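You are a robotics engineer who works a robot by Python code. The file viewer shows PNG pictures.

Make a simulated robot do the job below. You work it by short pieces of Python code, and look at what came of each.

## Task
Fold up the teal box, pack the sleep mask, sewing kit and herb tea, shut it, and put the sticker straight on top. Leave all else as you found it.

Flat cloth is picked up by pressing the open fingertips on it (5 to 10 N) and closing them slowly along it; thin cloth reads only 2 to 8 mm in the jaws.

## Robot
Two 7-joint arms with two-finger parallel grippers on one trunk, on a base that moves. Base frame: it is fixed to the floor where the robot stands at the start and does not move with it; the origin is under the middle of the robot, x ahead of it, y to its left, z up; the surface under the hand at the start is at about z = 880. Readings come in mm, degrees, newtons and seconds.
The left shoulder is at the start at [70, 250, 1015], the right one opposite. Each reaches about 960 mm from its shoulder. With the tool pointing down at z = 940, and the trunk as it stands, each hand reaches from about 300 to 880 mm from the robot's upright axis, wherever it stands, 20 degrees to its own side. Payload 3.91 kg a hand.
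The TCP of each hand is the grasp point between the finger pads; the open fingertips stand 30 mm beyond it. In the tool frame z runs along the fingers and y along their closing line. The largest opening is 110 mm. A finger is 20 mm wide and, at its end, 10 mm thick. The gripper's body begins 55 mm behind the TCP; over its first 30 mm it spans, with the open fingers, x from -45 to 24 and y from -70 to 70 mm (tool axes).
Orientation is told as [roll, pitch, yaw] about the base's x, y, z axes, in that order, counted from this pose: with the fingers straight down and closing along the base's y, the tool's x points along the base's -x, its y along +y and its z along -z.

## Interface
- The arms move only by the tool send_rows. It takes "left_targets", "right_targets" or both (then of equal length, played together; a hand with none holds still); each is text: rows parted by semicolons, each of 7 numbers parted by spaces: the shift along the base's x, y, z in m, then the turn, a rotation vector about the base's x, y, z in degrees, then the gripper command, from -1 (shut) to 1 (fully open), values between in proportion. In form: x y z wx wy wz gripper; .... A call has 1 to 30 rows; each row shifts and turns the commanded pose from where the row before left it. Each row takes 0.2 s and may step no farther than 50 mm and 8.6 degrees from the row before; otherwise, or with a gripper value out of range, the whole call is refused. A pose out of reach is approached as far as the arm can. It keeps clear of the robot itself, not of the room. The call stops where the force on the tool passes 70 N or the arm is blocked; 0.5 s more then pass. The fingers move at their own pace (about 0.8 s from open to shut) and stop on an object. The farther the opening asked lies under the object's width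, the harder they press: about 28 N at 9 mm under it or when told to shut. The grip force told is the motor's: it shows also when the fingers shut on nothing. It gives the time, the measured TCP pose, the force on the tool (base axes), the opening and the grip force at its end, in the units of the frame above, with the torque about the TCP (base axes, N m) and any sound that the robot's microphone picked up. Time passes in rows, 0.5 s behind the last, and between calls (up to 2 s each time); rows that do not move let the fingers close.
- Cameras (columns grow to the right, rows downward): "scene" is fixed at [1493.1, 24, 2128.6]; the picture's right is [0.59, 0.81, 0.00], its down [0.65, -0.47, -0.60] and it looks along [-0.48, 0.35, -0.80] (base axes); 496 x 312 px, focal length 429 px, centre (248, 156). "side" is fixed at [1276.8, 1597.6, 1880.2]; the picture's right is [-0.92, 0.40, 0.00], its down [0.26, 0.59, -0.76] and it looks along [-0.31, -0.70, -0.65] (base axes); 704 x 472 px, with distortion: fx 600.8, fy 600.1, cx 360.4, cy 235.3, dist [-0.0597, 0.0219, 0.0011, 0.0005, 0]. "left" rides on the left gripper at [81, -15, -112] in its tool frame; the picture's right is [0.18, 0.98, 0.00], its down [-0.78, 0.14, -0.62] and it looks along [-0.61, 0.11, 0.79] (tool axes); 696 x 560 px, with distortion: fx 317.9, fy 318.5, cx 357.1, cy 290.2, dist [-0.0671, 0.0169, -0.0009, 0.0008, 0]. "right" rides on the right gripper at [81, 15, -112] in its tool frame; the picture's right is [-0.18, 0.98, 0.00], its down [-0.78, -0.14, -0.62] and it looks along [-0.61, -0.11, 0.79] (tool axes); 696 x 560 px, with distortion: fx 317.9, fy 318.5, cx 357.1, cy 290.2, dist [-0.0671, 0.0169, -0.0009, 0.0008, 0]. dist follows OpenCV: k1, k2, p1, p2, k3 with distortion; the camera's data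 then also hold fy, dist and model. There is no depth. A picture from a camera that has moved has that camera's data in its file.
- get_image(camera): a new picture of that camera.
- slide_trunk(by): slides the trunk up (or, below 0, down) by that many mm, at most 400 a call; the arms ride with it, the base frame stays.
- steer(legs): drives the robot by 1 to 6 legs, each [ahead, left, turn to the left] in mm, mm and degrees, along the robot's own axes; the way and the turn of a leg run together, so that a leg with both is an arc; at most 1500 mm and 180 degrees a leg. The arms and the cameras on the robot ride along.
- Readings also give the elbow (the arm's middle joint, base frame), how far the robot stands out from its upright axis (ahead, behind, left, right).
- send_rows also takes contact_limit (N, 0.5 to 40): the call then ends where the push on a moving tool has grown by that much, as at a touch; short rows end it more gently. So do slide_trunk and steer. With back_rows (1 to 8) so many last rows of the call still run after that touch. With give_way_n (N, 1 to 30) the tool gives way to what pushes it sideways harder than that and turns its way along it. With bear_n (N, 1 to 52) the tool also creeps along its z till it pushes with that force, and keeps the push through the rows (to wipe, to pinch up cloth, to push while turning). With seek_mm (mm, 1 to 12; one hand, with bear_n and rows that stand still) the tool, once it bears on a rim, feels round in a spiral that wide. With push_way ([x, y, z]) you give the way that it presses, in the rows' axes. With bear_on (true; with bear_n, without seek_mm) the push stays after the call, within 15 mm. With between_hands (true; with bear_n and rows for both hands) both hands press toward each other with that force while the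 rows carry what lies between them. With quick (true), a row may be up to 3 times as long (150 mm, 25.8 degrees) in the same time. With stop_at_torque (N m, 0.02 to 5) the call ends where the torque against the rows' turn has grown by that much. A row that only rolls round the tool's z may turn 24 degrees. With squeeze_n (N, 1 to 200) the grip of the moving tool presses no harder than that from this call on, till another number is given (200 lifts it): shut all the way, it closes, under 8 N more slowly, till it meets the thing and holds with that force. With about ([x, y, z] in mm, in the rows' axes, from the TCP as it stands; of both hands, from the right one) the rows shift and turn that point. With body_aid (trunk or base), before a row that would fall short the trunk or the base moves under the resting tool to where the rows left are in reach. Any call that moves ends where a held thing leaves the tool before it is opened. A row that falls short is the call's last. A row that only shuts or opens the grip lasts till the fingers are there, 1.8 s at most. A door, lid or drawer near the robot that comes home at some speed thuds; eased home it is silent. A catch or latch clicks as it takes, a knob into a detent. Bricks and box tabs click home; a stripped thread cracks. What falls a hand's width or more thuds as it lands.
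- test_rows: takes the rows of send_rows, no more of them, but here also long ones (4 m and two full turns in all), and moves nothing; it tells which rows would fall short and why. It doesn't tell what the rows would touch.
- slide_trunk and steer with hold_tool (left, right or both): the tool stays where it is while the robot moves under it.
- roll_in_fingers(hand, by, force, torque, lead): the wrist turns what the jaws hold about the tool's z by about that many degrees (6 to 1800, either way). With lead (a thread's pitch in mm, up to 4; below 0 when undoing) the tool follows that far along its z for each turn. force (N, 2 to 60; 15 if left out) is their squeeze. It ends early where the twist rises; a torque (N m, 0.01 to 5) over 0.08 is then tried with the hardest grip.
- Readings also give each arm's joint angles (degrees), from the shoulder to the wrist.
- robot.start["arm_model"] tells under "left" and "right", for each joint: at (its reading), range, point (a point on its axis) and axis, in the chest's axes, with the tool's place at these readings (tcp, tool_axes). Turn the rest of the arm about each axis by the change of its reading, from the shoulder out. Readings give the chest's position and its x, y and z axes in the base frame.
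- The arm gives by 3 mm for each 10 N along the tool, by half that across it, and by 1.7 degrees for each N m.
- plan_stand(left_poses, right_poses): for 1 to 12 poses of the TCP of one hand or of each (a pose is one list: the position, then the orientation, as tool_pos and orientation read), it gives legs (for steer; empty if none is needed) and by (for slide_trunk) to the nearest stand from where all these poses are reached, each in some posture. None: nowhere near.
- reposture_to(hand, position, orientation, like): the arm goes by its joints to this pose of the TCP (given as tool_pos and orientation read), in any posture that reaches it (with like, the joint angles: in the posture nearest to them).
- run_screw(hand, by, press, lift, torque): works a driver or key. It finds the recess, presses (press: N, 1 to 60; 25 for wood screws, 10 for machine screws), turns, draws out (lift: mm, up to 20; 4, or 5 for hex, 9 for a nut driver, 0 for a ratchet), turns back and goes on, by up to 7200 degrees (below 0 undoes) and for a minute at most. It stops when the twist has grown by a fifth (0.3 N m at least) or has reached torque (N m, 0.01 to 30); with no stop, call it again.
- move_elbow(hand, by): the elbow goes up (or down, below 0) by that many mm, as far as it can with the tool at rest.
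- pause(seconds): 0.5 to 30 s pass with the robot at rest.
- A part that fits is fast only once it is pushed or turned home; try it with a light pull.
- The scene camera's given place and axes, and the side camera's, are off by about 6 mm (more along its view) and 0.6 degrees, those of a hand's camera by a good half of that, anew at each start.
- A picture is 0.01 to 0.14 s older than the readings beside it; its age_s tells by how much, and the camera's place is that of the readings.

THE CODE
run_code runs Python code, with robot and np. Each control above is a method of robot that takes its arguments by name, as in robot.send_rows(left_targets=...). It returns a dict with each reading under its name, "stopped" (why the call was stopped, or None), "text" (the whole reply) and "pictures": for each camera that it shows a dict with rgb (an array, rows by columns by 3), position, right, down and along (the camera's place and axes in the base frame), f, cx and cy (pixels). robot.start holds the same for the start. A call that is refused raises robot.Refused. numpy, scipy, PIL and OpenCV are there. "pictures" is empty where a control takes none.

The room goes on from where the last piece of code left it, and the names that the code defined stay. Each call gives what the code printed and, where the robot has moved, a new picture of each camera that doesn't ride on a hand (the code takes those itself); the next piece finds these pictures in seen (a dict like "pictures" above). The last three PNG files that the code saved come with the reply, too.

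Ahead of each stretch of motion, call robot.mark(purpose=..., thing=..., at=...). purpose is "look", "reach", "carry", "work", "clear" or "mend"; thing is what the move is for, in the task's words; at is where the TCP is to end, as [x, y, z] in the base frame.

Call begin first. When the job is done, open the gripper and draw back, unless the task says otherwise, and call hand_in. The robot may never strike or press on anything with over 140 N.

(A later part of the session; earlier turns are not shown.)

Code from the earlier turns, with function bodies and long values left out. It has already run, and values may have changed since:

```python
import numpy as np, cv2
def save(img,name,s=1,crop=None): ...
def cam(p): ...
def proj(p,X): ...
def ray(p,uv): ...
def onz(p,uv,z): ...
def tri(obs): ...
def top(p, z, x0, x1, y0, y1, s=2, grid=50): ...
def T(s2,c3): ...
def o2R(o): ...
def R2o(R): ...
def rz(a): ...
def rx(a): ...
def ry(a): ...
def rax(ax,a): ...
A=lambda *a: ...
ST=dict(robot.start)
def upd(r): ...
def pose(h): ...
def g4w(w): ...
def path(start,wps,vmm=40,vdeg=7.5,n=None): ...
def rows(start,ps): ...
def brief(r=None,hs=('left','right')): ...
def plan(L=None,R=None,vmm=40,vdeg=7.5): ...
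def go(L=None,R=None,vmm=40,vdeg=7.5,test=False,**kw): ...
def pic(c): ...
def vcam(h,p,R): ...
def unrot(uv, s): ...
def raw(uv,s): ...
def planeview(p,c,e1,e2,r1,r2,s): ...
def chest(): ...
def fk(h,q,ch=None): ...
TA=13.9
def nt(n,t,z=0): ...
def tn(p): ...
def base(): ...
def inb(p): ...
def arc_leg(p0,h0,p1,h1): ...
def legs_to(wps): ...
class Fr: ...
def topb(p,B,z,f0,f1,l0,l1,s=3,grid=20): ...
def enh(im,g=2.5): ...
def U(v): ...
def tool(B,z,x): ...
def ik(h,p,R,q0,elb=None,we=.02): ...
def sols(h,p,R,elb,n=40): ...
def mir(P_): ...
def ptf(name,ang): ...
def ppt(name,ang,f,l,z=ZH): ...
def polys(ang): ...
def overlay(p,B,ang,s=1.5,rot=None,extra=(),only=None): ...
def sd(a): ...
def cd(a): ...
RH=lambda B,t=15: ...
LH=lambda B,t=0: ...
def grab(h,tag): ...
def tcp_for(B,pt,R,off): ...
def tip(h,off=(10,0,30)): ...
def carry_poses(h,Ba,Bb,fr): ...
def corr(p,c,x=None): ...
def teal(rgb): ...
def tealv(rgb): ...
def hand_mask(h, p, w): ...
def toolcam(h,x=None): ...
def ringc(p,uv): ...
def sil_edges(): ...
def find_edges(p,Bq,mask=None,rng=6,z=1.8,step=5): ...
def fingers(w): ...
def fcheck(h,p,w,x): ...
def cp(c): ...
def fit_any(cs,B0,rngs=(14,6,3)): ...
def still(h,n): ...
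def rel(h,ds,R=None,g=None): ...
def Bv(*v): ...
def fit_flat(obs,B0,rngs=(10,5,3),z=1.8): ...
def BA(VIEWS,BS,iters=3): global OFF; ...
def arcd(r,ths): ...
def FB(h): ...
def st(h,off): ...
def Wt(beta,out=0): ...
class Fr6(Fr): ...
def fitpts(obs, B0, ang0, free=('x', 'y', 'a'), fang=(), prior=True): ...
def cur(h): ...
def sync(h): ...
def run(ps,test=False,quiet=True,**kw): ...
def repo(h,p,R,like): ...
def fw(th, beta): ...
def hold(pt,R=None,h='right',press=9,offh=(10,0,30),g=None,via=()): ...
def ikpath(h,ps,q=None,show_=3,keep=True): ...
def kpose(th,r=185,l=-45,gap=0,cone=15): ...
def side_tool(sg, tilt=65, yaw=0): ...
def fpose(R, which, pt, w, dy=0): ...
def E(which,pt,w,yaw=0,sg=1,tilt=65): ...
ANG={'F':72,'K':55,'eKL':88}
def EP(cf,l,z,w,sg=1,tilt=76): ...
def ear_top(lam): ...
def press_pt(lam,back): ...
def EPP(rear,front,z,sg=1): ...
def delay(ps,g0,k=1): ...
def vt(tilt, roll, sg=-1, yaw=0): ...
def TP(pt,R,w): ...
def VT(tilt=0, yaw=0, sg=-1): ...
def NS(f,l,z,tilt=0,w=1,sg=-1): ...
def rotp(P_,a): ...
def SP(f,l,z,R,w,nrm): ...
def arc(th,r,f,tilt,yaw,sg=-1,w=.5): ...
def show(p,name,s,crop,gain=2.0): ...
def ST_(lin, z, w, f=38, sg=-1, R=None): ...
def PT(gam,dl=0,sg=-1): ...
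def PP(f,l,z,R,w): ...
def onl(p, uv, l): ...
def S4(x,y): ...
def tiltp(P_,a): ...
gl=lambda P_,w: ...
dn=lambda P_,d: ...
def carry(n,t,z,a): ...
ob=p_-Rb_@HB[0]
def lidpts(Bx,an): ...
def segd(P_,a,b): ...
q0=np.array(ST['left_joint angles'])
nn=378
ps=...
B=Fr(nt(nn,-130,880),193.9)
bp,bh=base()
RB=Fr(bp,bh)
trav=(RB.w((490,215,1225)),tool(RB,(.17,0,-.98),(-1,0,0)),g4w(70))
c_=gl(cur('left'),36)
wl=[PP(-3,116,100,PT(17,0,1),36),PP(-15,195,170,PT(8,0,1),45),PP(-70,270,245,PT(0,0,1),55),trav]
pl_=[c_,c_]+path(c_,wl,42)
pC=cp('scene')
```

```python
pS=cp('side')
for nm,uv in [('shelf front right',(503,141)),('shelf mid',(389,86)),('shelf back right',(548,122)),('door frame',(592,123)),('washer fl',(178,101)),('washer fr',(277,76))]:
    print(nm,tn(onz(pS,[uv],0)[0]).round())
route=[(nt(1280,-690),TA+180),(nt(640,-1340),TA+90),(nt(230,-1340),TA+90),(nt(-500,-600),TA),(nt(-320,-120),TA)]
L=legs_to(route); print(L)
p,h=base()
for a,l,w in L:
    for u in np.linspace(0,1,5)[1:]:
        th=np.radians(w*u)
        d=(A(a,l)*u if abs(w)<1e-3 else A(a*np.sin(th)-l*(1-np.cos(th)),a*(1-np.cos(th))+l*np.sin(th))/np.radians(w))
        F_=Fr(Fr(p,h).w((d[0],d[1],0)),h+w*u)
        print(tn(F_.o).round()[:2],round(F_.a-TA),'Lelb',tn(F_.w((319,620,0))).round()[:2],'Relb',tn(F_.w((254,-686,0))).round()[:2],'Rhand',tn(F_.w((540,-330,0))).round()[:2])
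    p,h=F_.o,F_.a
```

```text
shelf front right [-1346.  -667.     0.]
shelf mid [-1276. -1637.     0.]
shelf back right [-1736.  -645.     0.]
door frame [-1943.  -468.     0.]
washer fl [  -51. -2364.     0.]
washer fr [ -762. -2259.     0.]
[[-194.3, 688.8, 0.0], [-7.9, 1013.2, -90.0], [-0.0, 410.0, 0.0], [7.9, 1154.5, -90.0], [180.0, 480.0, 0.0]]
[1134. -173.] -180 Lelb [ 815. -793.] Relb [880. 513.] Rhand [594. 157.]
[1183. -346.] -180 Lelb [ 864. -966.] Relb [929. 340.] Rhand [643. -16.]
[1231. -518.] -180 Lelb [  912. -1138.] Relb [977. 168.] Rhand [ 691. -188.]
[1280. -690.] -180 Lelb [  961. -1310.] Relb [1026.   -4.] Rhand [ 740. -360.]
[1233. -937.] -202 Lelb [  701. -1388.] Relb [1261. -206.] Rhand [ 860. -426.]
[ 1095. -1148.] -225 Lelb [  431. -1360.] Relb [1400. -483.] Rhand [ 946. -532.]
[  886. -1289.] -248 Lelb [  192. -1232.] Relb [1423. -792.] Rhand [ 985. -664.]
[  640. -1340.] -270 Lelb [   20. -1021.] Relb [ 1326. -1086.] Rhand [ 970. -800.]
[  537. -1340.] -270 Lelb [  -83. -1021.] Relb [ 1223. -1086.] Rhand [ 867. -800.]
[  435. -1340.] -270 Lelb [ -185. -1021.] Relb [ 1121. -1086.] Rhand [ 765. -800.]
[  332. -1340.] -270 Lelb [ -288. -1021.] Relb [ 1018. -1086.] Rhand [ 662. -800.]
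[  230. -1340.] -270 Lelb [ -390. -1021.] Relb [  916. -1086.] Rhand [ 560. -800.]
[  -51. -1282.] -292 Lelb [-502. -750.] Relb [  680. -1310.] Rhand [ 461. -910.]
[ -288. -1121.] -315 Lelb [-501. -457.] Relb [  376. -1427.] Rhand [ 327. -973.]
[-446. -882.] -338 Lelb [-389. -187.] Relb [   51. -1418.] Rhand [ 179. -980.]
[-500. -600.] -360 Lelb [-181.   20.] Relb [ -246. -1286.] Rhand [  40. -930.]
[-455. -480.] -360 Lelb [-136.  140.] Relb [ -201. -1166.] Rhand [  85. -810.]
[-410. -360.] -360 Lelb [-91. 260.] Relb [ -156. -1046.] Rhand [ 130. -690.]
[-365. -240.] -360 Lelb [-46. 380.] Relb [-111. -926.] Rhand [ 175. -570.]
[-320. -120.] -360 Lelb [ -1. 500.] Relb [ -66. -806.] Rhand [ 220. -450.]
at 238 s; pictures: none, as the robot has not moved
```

```python
robot.mark(purpose='reach',thing='sleep mask',at=[float(x) for x in nt(172,110,925)])
r=upd(robot.steer(legs=L[:3])); print(r['stopped'],tn(base()[0]).round(),base()[1]-TA)
if not r['stopped']:
    L2=legs_to(route[3:4]); r=upd(robot.steer(legs=L2)); print(r['stopped'],tn(base()[0]).round(),base()[1]-TA)
if not r['stopped']:
    L3=legs_to([(nt(-325,-120),TA)]); r=upd(robot.steer(legs=L3)); print(r['stopped'],tn(base()[0]).round(),base()[1]-TA)
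sync('left'); sync('right'); brief()
pL=cp('left'); save(overlay(pL,B,ANG,1.5),'a.png')
```

```text
None [  227. -1340.     0.] 89.39999999999999
None [-505. -596.    0.] -0.09999999999999964
None [-325. -124.    0.] 0.1999999999999993
t 259.3 stopped: None
  left [571.1, 231.1, 1224.4] [0.3, -9.7, 13.7] F [-0.1, 0.0, 1.0] M [0.01, 0.01, 0.0] w 69.4 0.1 elb [325.3, 521.3, 1359.8] q [110.8, 51.6, -89.7, 121.7, 100.4, -94.2, 70.2]
  right [698.8, -296.1, 1159.4] [-0.1, 0.0, 5.7] F [0.0, -0.3, -0.3] M [-0.01, -0.02, -0.01] w 50.0 0.0 elb [543.5, -616.8, 1253.7] q [83.2, 65.5, -67.7, 119.0, 95.2, -105.4, 61.9]
  > stops so far: 1, the hardest at 88 N
at 259 s; pictures: scene, side, a.png
```

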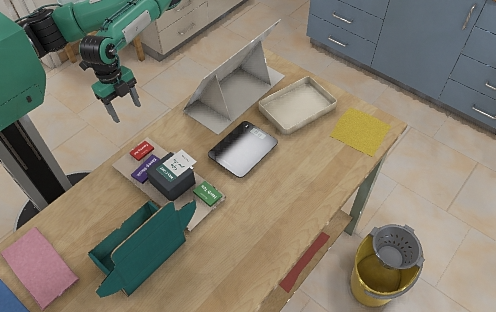

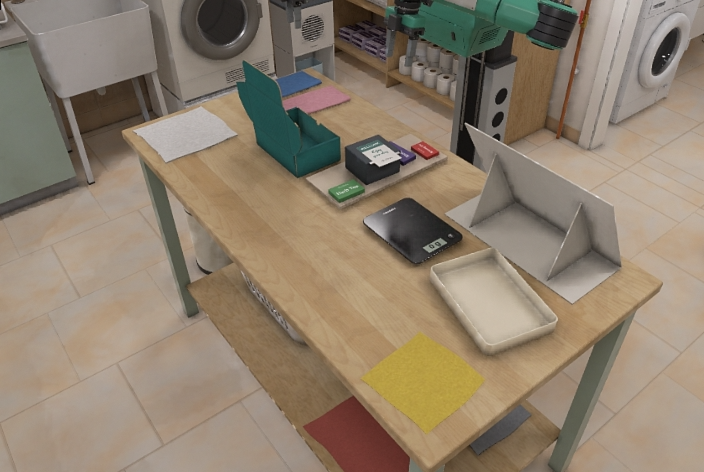

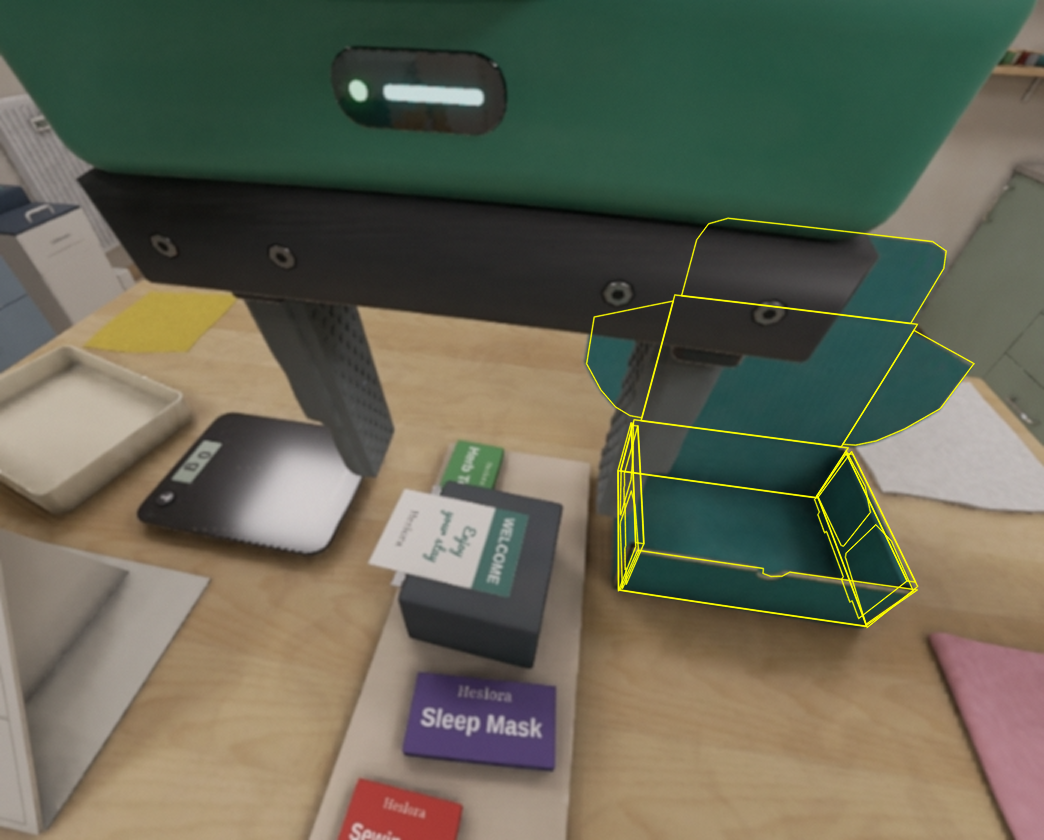

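```python
pS=cp('side'); pC=cp('scene'); pR=cp('right')
show(pL,'a.png',4.5,(190,280,410,560),1.2)
show(pS,'b.png',8,(300,120,455,215),1.2)
show(pC,'c.png',10,(105,130,230,240),1.2)
```

```text
at 259 s; pictures: a.png, b.png, c.png
```

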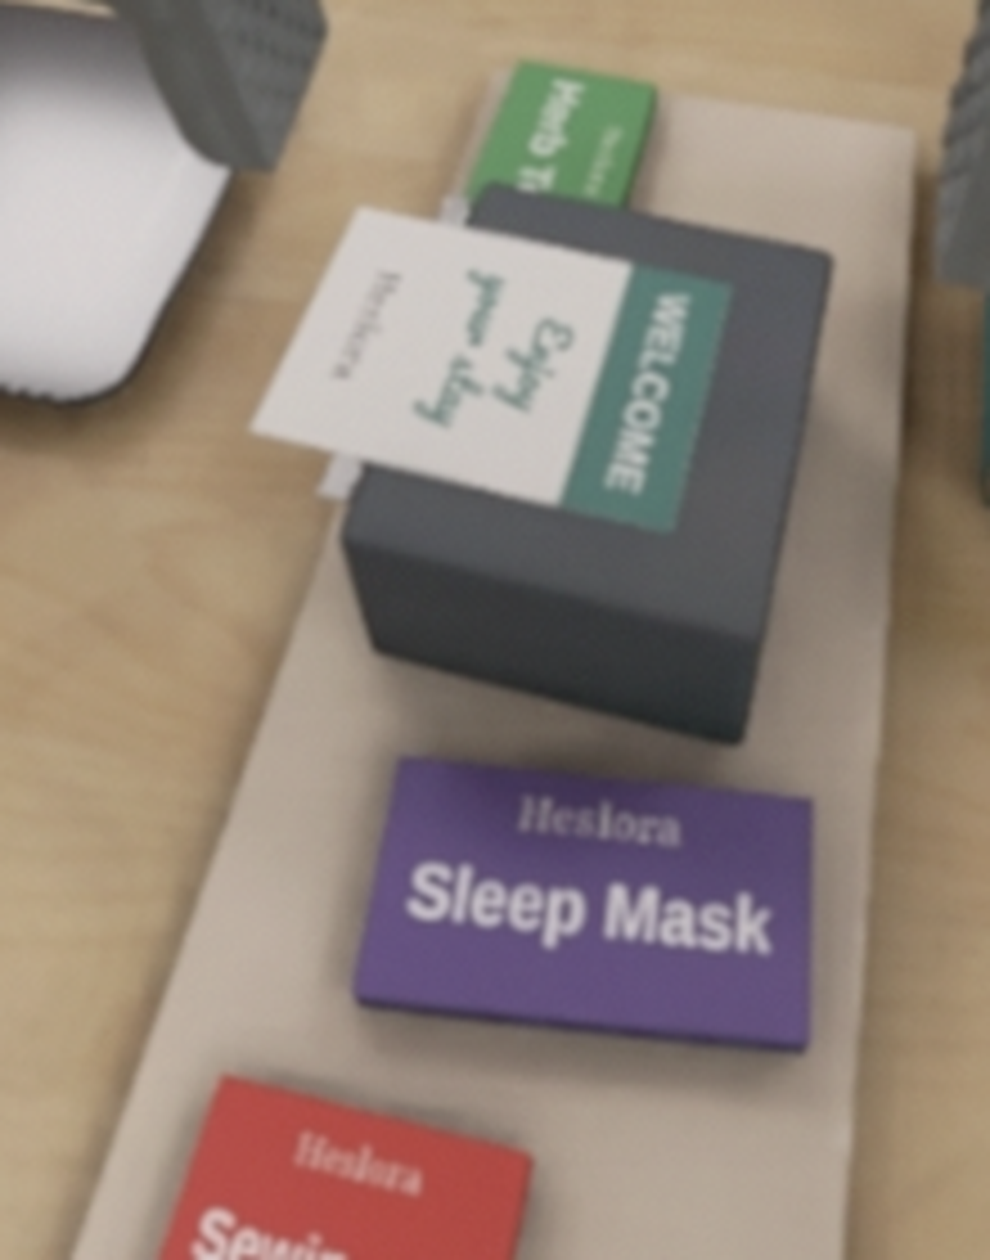

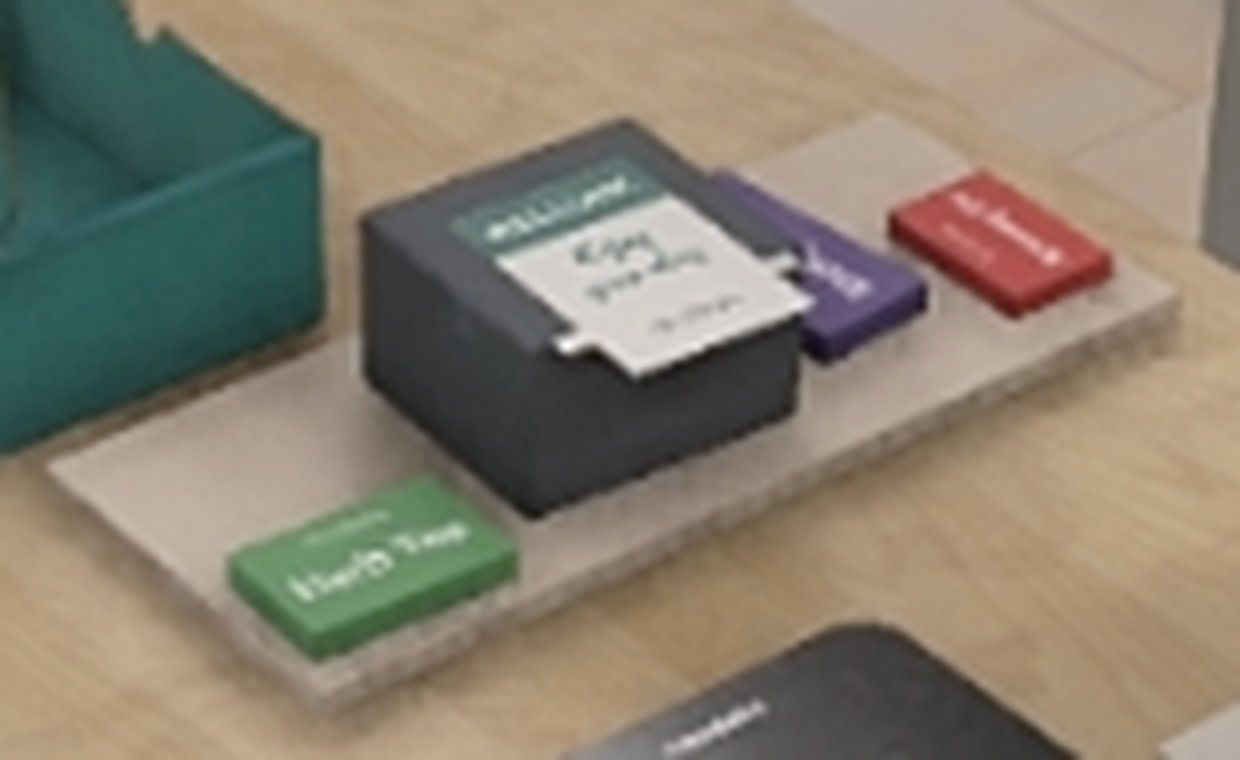

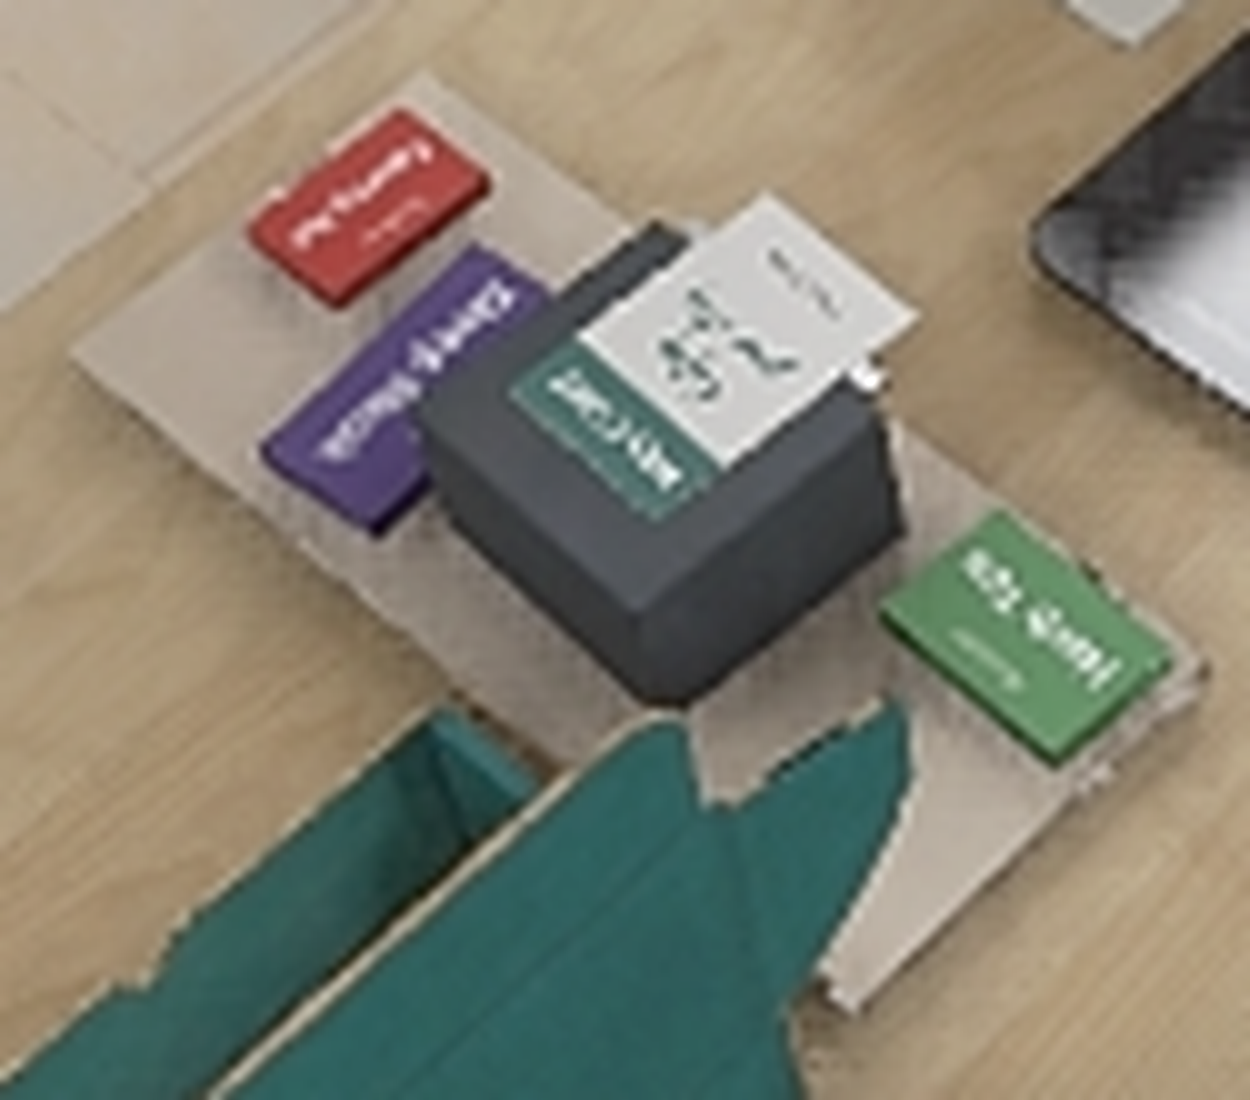

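```python
def T3(L=None,S=None,C=None):
    o=[]
    if L: o.append((pL,np.ravel(unrot((190*4.5+L[0],280*4.5+L[1]),4.5))))
    if S: o.append((pS,np.ravel(raw((2400+S[0],960+S[1]),8))))
    if C: o.append((pC,np.ravel(raw((1050+C[0],1300+C[1]),10))))
    return tri(o)
PTS={'mask FL':T3((400,760),(830,340)),'mask NL':T3((356,997),(925,288),(472,243)),'mask NR':T3((808,1040),(722,170),(260,450)),'mask FR':T3((812,800),None,(372,522)),
'kit FL':T3((224,1076),(1020,297),(490,178)),'kit FR':T3((532,1158),(890,215),(335,298)),'kit NL':T3(None,(1112,255),(402,108)),'kit NR':T3(None,(985,170),(248,228)),
'tea FL':T3((520,60),(318,638),(1172,655)),'tea FR':T3((657,82),(228,562),(1055,755)),'tea NL':T3(None,(518,550),(1000,510)),'tea NR':T3(None,(428,478),(880,600)),
'dis NL':T3((345,540),None,(655,222)),'dis NR':T3((757,637),(628,118),(418,398)),'dis FR':T3((832,255),(360,218),(640,605)),'dis FL':T3((490,185),(535,365),(885,400)),
'disb NL':T3((378,650),(797,410)),'disb FL':T3(None,(535,520),(905,532)),
'st free N':T3((250,430),(815,303),(768,192)),'st free F':T3((360,208),(638,378),(918,315)),'st top N':T3((674,530),(628,160),(510,385)),'st top F':T3((732,286),(452,222),(655,520)),
'bar N':T3((320,495),(795,258)),'bar F':T3((447,198),(565,350),(872,385)),
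'brd NL':T3(None,(1178,292),(422,70)),'brd NR':T3(None,(885,112),(70,352)),'brd FR':T3((915,130),(48,467),(850,1003)),'brd FL':T3(None,(325,698),(1207,662))}
for k,(X,e) in PTS.items(): print(k,tn(X).round(1),e)
```

```text
mask FL [187.9 150.6 906.9] [1.7, 1.7]
mask NL [134.  144.7 906.7] [1.7, 1.9, 2.6]
mask NR [143.6  37.  908.3] [1.5, 1.4, 1.2]
mask FR [196.9  40.7 910.7] [0.4, 0.4]
kit FL [113.1 170.6 905.3] [2.3, 2.3, 0.8]
kit FR [111.4  97.4 905. ] [2.2, 1.7, 0.8]
kit NL [ 63.4 171.5 904.6] [0.6, 0.6]
kit NR [ 62.   98.5 905.5] [0.3, 0.3]
tea FL [441.2 178.8 907.4] [2.3, 2.8, 1.7]
tea FR [439.  124.5 908.2] [2.5, 2.7, 1.3]
tea NL [356.1 183.1 906.3] [0.4, 0.4]
tea NR [352.6 129.6 907.2] [1.5, 1.5]
dis NL [217.5 165.9 969.6] [0.5, 0.5]
dis NR [211.2  63.5 969.6] [2.1, 1.3, 1.5]
dis FR [326.7  54.9 968.2] [2.1, 1.5, 1.6]
dis FL [332.8 162.4 966.8] [4.2, 3.7, 3.8]
disb NL [217.9 167.3 897.8] [1.9, 1.9]
disb FL [331.  160.4 895. ] [0.5, 0.5]
st free N [239.7 200.1 970.2] [1.7, 1.5, 1.1]
st free F [315.6 195.8 969.2] [2.4, 2.2, 1.2]
st top N [232.1  87.1 971.3] [2.6, 2.3, 0.9]
st top F [307.4  81.5 971.2] [1.7, 1.9, 0.5]
bar N [227.1 175.7 970.1] [0.5, 0.5]
bar F [323.8 167.9 969.4] [2.6, 1.5, 2.9]
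brd NL [ 47.8 192.9 893.4] [1.4, 1.4]
brd NR [ 47.   25.4 892.3] [0.6, 0.6]
brd FR [445.2  22.  894.7] [2.4, 2.2, 2.4]
brd FL [444.1 190.2 889. ] [0.1, 0.1]
at 259 s; pictures: none, as the robot has not moved
```

```python
TT=Fr(nt(0,0,0),TA)
def TPt(n,t,z,R,w): return (nt(n,t,z)-R@A(0,0,30),R,g4w(w))
def Rdown(yaw,tilt=0):
    # yaw: direction of the camera side (tool x) from +n; tilt: top of the hand toward the camera side
    x=A(cd(yaw),sd(yaw),0); return tool(TT,-sd(tilt)*x+A(0,0,-cd(tilt)),x)
Rm=Rdown(94.8)
gm=A(165.6,93.3)+20*A(-sd(4.8),cd(4.8)); print(gm)
ps=path(cur('left'),[TPt(gm[0]-4,gm[1]-4,1060,Rdown(110),64),TPt(gm[0],gm[1],982,Rm,64)],42,8.4); print(len(ps))
run({'left':ps+[TPt(gm[0],gm[1],940,Rm,64),TPt(gm[0],gm[1],897,Rm,64)]},test=True)
robot.mark(purpose='reach',thing='sleep mask',at=[float(x) for x in TPt(gm[0],gm[1],897,Rm,64)[0]])
r=run({'left':ps}); brief(hs=('left',))
pL2=cp('left'); show(pL2,'a.png',2,(0,0,696,560),1.2)
```

```text
[163.92644313 113.22985718]
11
13 rows; every row is in reach
t 262.0 stopped: None
  left [567.6, 257.8, 1011.9] [0.0, -0.1, -71.3] F [-0.3, -0.2, 0.2] M [-0.01, 0.01, 0.03] w 64.0 0.1 elb [323.0, 532.6, 1259.2] q [90.1, 54.2, -100.0, 119.8, 85.1, -81.2, -19.3]
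  > left joints allow a turn about the tool's z of: [150.0, -190.0]
  > stops so far: 1, the hardest at 88 N
at 262 s; pictures: scene, side, a.png
```

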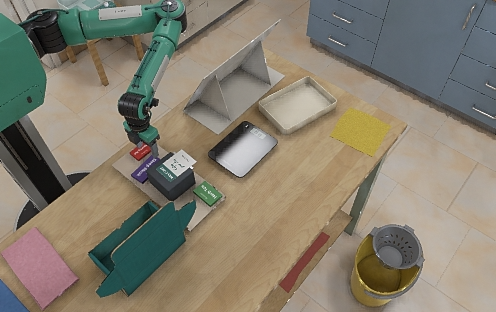

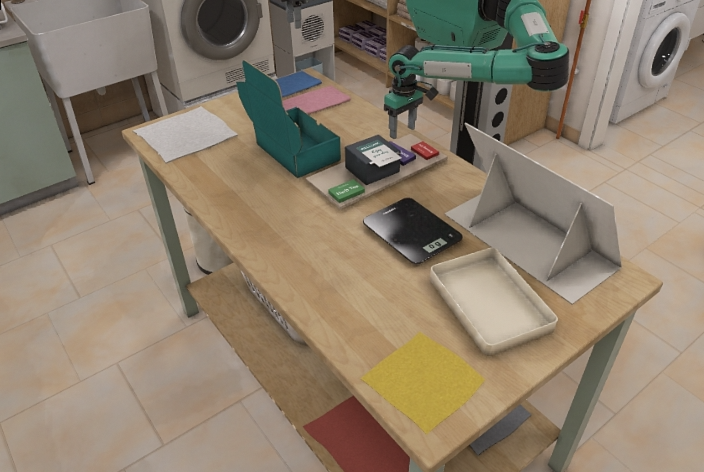

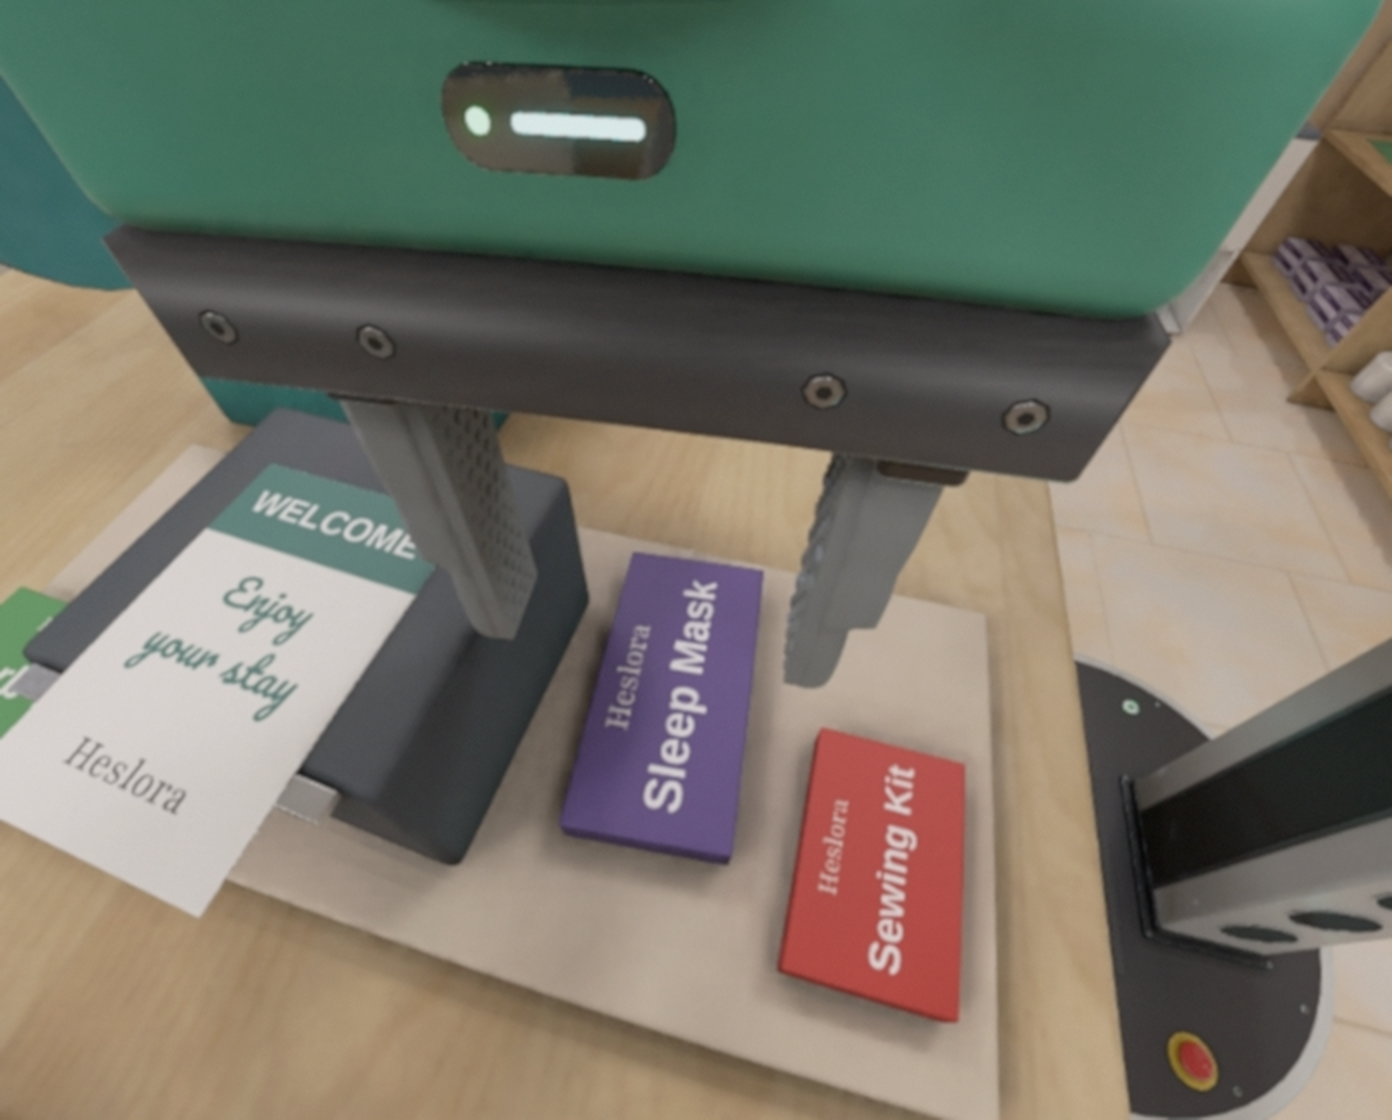

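```python
def T2(L,L2,S=None):
    o=[(pL,np.ravel(unrot((190*4.5+L[0],280*4.5+L[1]),4.5))),(pL2,np.ravel(unrot(L2,2)))]
    return tri(o)
for k,a,b,z in [('mask FL',(400,760),(562,826),907),('mask NL',(356,997),(731,858),907),('mask NR',(808,1040),(764,570),907),('mask FR',(812,800),(633,553),907),
   ('kit FL',(224,1076),(779,969),905),('kit FR',(532,1158),(821,729),905),('kit NL',None,(959,1021),905),('kit NR',None,(966,763),905),
   ('dis NR',(757,637),(567,482),969.5),('dis FR',(832,255),(278,408),969.5),('disb NL',(378,650),(458,864),894),('disb NR',(742,742),(589,603),894),
   ('st free N',(250,430),(200,916),970),('st top F',(732,286),(268,464),970),('st band F',(634,262),(208,526),970),('st band N',(560,505),(416,596),970),('bar N',(320,495),(322,822),969),('brd FR',(915,130),(192,446),894),('brd NR',None,(985,614),894)]:
    s=''
    if a: X,e=T2(a,b); s=f'{tn(X).round(1)} {e}'
    print(k,s,'onz',tn(onz(pL2,unrot(b,2),z)[0]).round(1))
print(tn(tip('left',(0,0,30))))
```

```text
mask FL [186.8 148.3 912.9] [0.6, 0.6] onz [187.5 147.2 907. ]
mask NL [134.6 143.6 910.7] [0.4, 0.4] onz [134.2 142.9 907. ]
mask NR [143.5  37.3 913.5] [0.6, 0.6] onz [143.   32.7 907. ]
mask FR [196.5  41.1 911.6] [0.3, 0.3] onz [197.4  37.9 907. ]
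kit FL [115.  168.6 908.6] [0.3, 0.3] onz [114.9 168.  905. ]
kit FR [112.5  95.6 908.8] [0.1, 0.1] onz [112.1  93.8 905. ]
kit NL  onz [ 64.6 168.6 905. ]
kit NR  onz [ 62.3  93.9 905. ]
dis NR [210.3  61.4 970.3] [1.1, 1.1] onz [209.4  61.  969.5]
dis FR [325.9  53.  970.3] [0.1, 0.1] onz [326.8  52.2 969.5]
disb NL [217.4 165.3 900.5] [0.8, 0.8] onz [218.9 164.6 894. ]
disb NR [211.1  60.7 898.6] [1.4, 1.4] onz [211.1  58.3 894. ]
st free N [238.7 197.7 973.3] [1.1, 1.1] onz [239.7 197.4 970. ]
st top F [308.4  80.4 972.2] [0.2, 0.2] onz [310.6  78.8 970. ]
st band F [310.  108.9 972.8] [1.1, 1.1] onz [311.7 107.2 970. ]
st band N [234.4 114.4 971.7] [0.8, 0.8] onz [234.6 113.5 970. ]
bar N [225.2 174.2 972.5] [1.0, 1.0] onz [226.1 173.7 969. ]
brd FR [445.2  22.3 897.2] [0.7, 0.7] onz [448.6  19.8 894. ]
brd NR  onz [ 49.   21.9 894. ]
[163.91384565 113.84509582 981.90004569]
at 262 s; pictures: none, as the robot has not moved
```

```python
gm=A(163.0,113.3)
ps=[TPt(gm[0],gm[1],z,Rm,63) for z in (955,930,912,903,899.5)]+[TPt(gm[0],gm[1],899.5,Rm,48.5)]*3
r=run({'left':ps}); brief(hs=('left',)); print(tn(tip('left',(0,0,30))))
pL=cp('left'); show(pL,'a.png',1.5,(0,0,696,560),1.2)
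```

```text
t 264.4 stopped: None
  left [567.1, 257.7, 928.1] [-0.1, 0.0, -71.3] F [-0.1, 0.5, 0.5] M [0.03, -0.02, 0.0] w 53.4 15.2 elb [331.8, 527.9, 1226.0] q [81.6, 52.2, -103.7, 116.0, 76.0, -74.2, -18.8]
  > left joints allow a turn about the tool's z of: [150.0, -190.0]
  > stops so far: 1, the hardest at 88 N
[163.34790703 113.91593305 898.10004569]
at 264 s; pictures: scene, side, a.png
```

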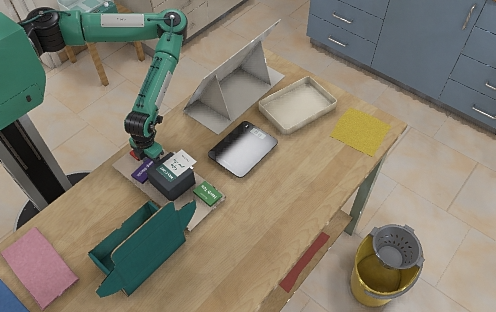

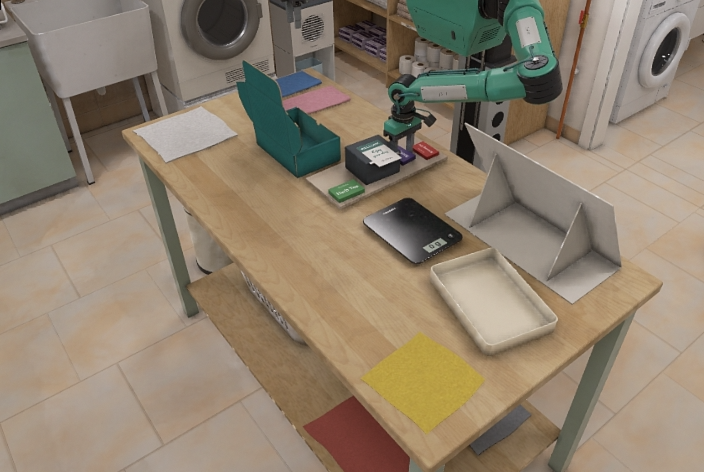

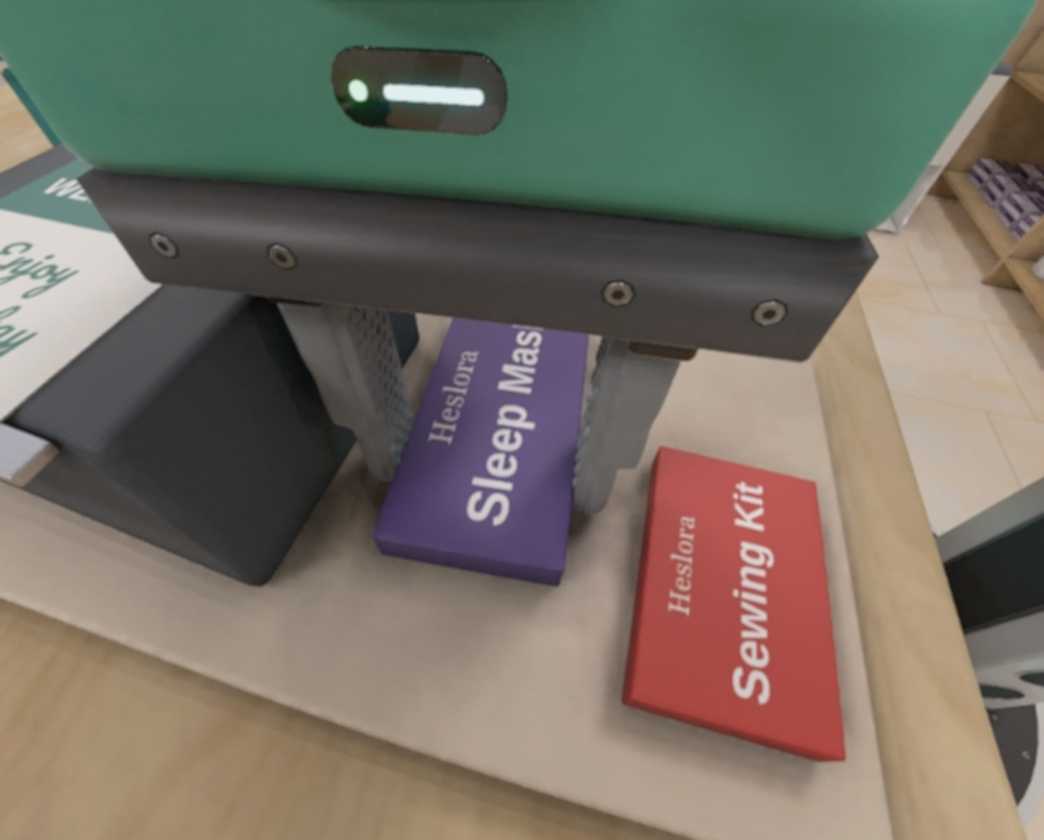

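```python
Rp=Rdown(90); w_=48.5
wp=[TPt(162,113,945,Rm,w_),TPt(163,100,988,Rm,w_),TPt(215,-20,1005,Rdown(93),w_),TPt(335,-135,998,Rp,w_),TPt(352,-150,972,Rp,w_),TPt(353,-150,930,Rp,w_),TPt(353,-150,900,Rp,w_)]
ps=path(cur('left'),wp,36)+[TPt(353,-150,893,Rp,w_)]
run({'left':ps},test=True)
robot.mark(purpose='carry',thing='sleep mask',at=[float(x) for x in TPt(353,-150,886,Rp,w_)[0]])
r=run({'left':ps}); st('left',(0,0,30))
if not r['stopped']:
    r=run({'left':[TPt(353,-150,z,Rp,w_) for z in (890,887.5,885,882.5,880.5)]},contact_limit=2.5); st('left',(0,0,30))
pL=cp('left'); save(overlay(pL,B,ANG,1.5),'a.png')
```

```text
15 rows; every row is in reach
left tip [24.2 20.9 13.4] F [-0.2 -0.1  0. ] w 53.4 None
  > stopped in row 4 (left hand): the force on the tool changed by as much as was asked; the commanded pose now lies on the row's line, as far along as the tool got
left tip [24.3 18.6  6.4] F [0.4 0.3 1.4] w 53.4 stopped in row 4 (left hand): the force on the tool changed by as much as was asked; the commanded pose now lies on the row's line, as far along as the tool got
at 270 s; pictures: scene, side, a.png
```

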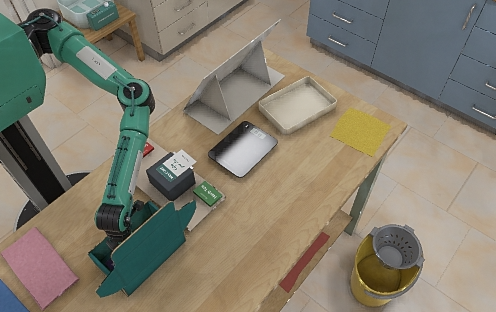

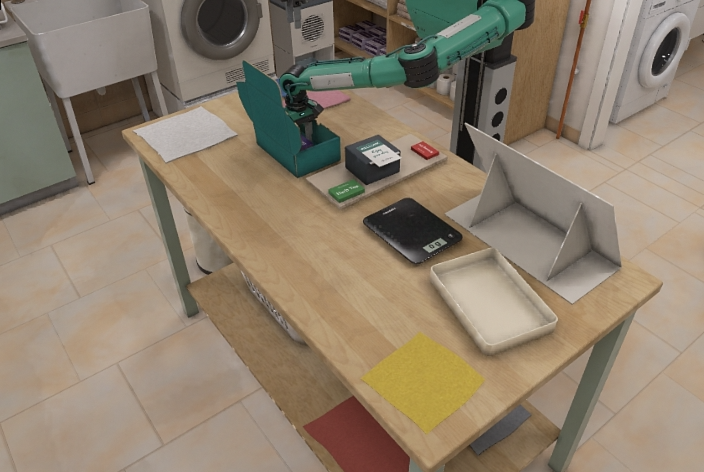

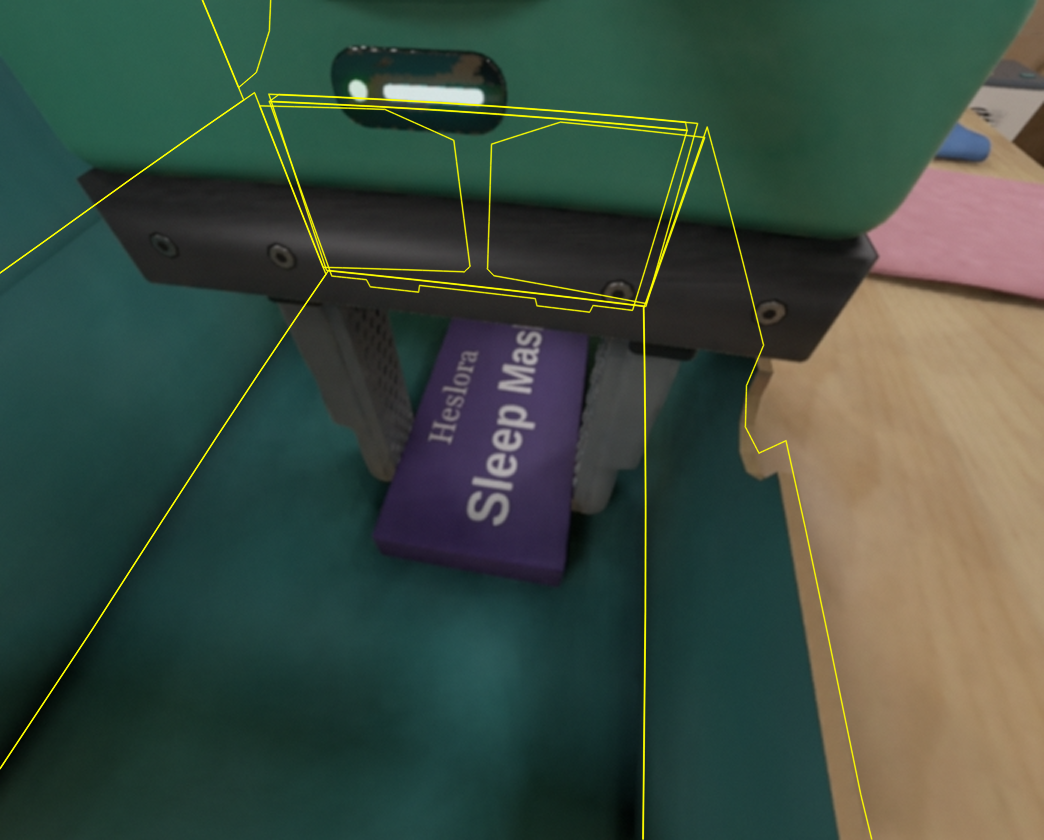

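```python
c_=gl(cur('left'),60); tt=tn(tip('left',(0,0,30)))
Rk=Rdown(178,12); gk=A(88.6,131.4)
robot.mark(purpose='clear',thing='sleep mask',at=[float(x) for x in TPt(tt[0],tt[1],985,Rp,60)[0]])
p1=[c_,c_]+path(c_,[TPt(tt[0],tt[1],975,Rp,60)],36)
p2=path(p1[-1],[TPt(325,-125,1005,Rdown(100,1),70),TPt(170,20,1000,Rdown(150,8),85),TPt(92,125,950,Rdown(176,12),90),TPt(gk[0],gk[1],935,Rk,90)],40,8.4)
run({'left':p1+p2+[TPt(gk[0],gk[1],899,Rk,90)]},test=True)
r=run({'left':p1})
robot.mark(purpose='reach',thing='sewing kit',at=[float(x) for x in TPt(gk[0],gk[1],899,Rk,90)[0]])
pLb=cp('left')
r=run({'left':p2}); brief(hs=('left',))
pL=cp('left'); show(pL,'a.png',2,(0,0,696,560),1.2); save(overlay(pLb,B,ANG,1.5),'b.png')
```

```text
18 rows; every row is in reach
t 274.3 stopped: None
  left [484.0, 255.8, 963.9] [0.4, -11.8, 11.7] F [0.4, 0.2, 1.0] M [0.0, 0.02, 0.06] w 89.8 0.1 elb [251.6, 554.1, 1229.1] q [80.6, 64.1, -103.0, 137.6, 59.2, -76.1, 76.2]
  > left joints allow a turn about the tool's z of: [260.0, -100.0]
  > stops so far: 1, the hardest at 88 N
at 274 s; pictures: scene, side, a.png, b.png
```

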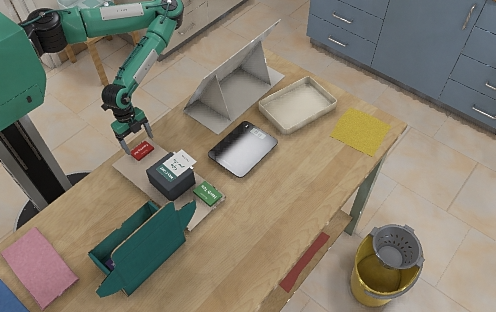

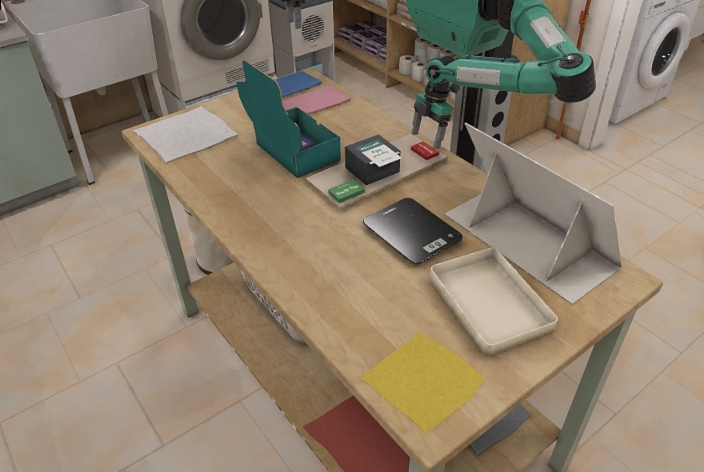

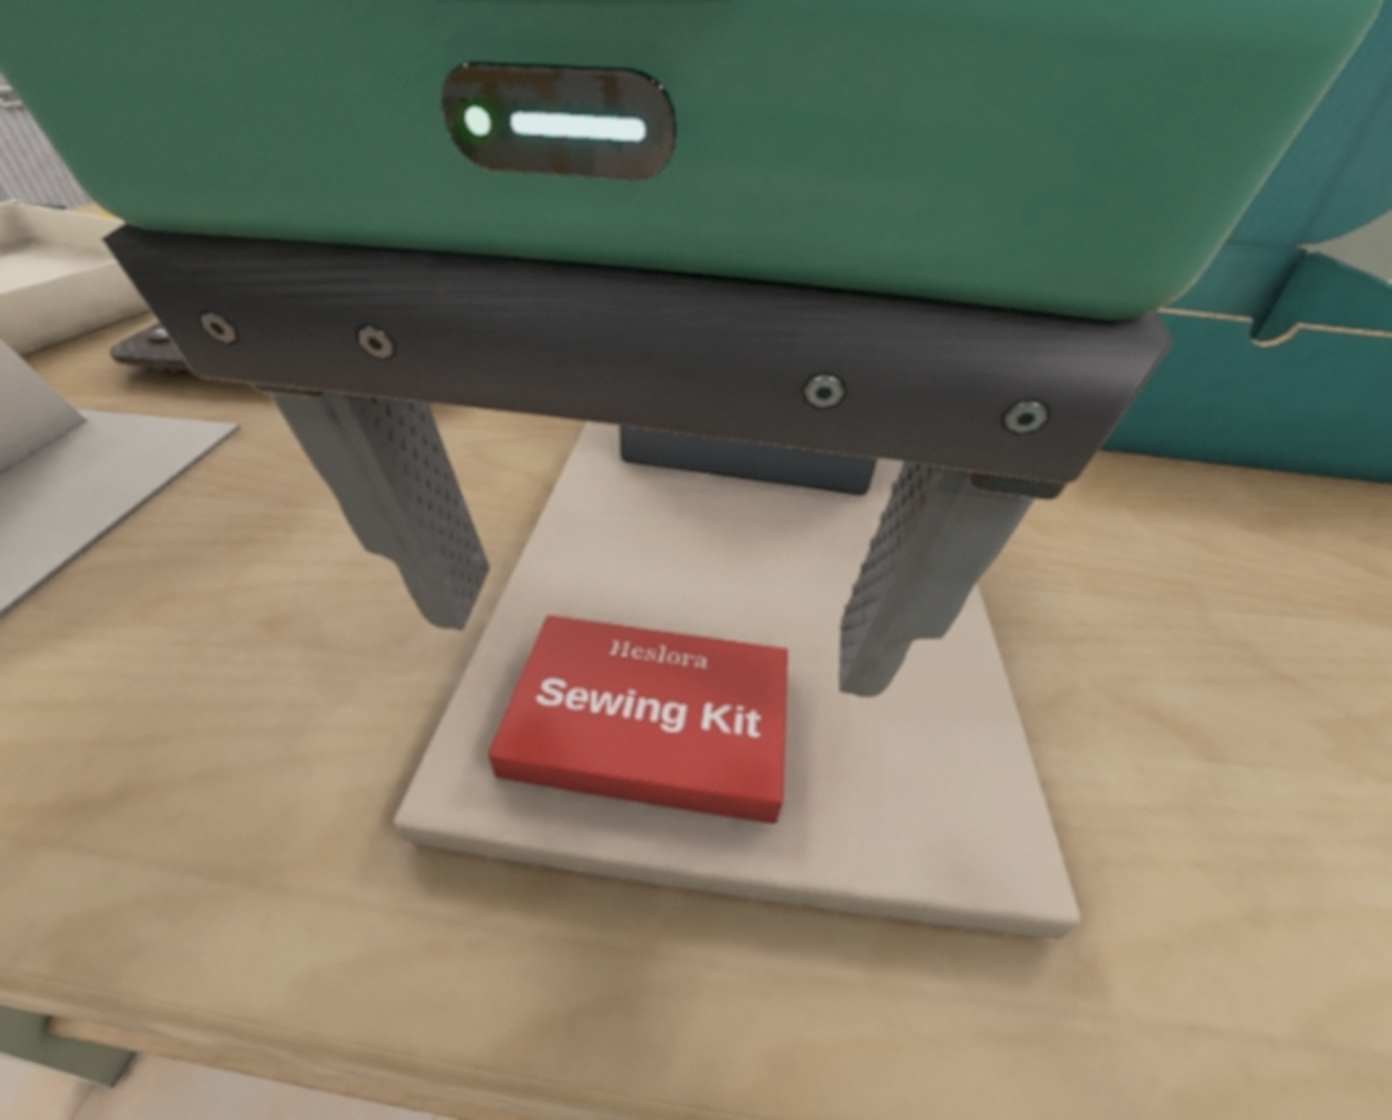

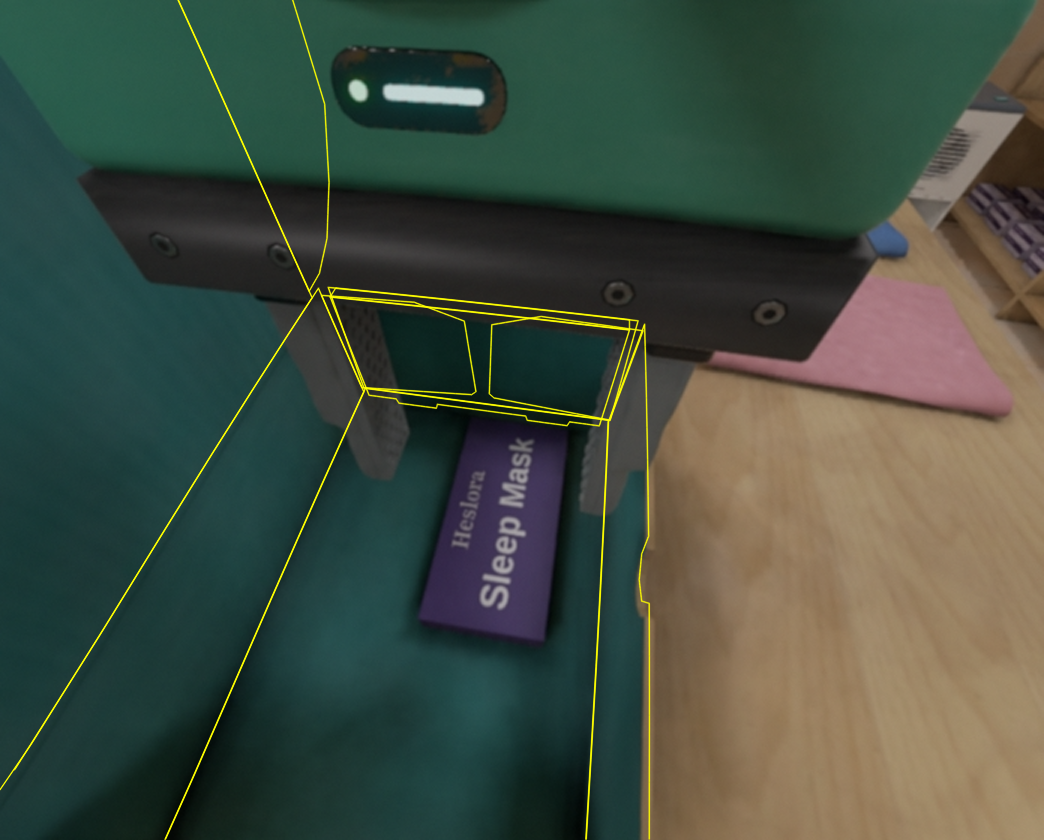

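```python
for uv in [(470,420),(568,428),(419,619),(547,640)]: print('mask',B.b(onz(pLb,unrot(uv,1.5),896.5)[0]).round(1))
for uv in [(650,549),(650,617)]: print('notch',B.b(onz(pLb,unrot(uv,1.5),960.5)[0]).round(1))
for uv,u2 in [((546,616),(779,969)),((788,649),(821,729)),((490,757),(959,1021)),((780,803),(966,763))]:
    X,e=tri([(pL,np.ravel(unrot(uv,2))),(pL2,np.ravel(unrot(u2,2)))]); print('kit',tn(X).round(1),e)
for uv in [(1251,320),(1300,325)]: print('notch2',B.b(onz(pL,unrot(uv,2),960.5)[0]).round(1))
print(B.b(tri([(pL,np.ravel(unrot((1251,320),2))),(pLb,np.ravel(unrot((650,617),1.5)))])[0]),B.b(tri([(pL,np.ravel(unrot((1300,325),2))),(pLb,np.ravel(unrot((650,549),1.5)))])[0]))
```

```text
mask [-2.2 93.8 16.5]
mask [52.4 97.3 16.5]
mask [ -1.5 -13.1  16.5]
mask [ 53.4 -12.4  16.5]
notch [80.8  6.5 80.5]
notch [ 80.6 -15.1  80.5]
kit [114.5 168.5 903.9] [0.6, 0.6]
kit [112.   93.6 904.5] [0.0, 0.0]
kit [ 64.2 168.8 904.2] [0.3, 0.3]
kit [ 62.3  95.  905.5] [0.8, 0.8]
notch2 [ 87.4 -16.8  80.5]
notch2 [87.3  5.6 80.5]
[ 81.58667714 -13.642792    78.59360388] [81.95543514  8.5306838  78.55727717]
at 274 s; pictures: none, as the robot has not moved
```

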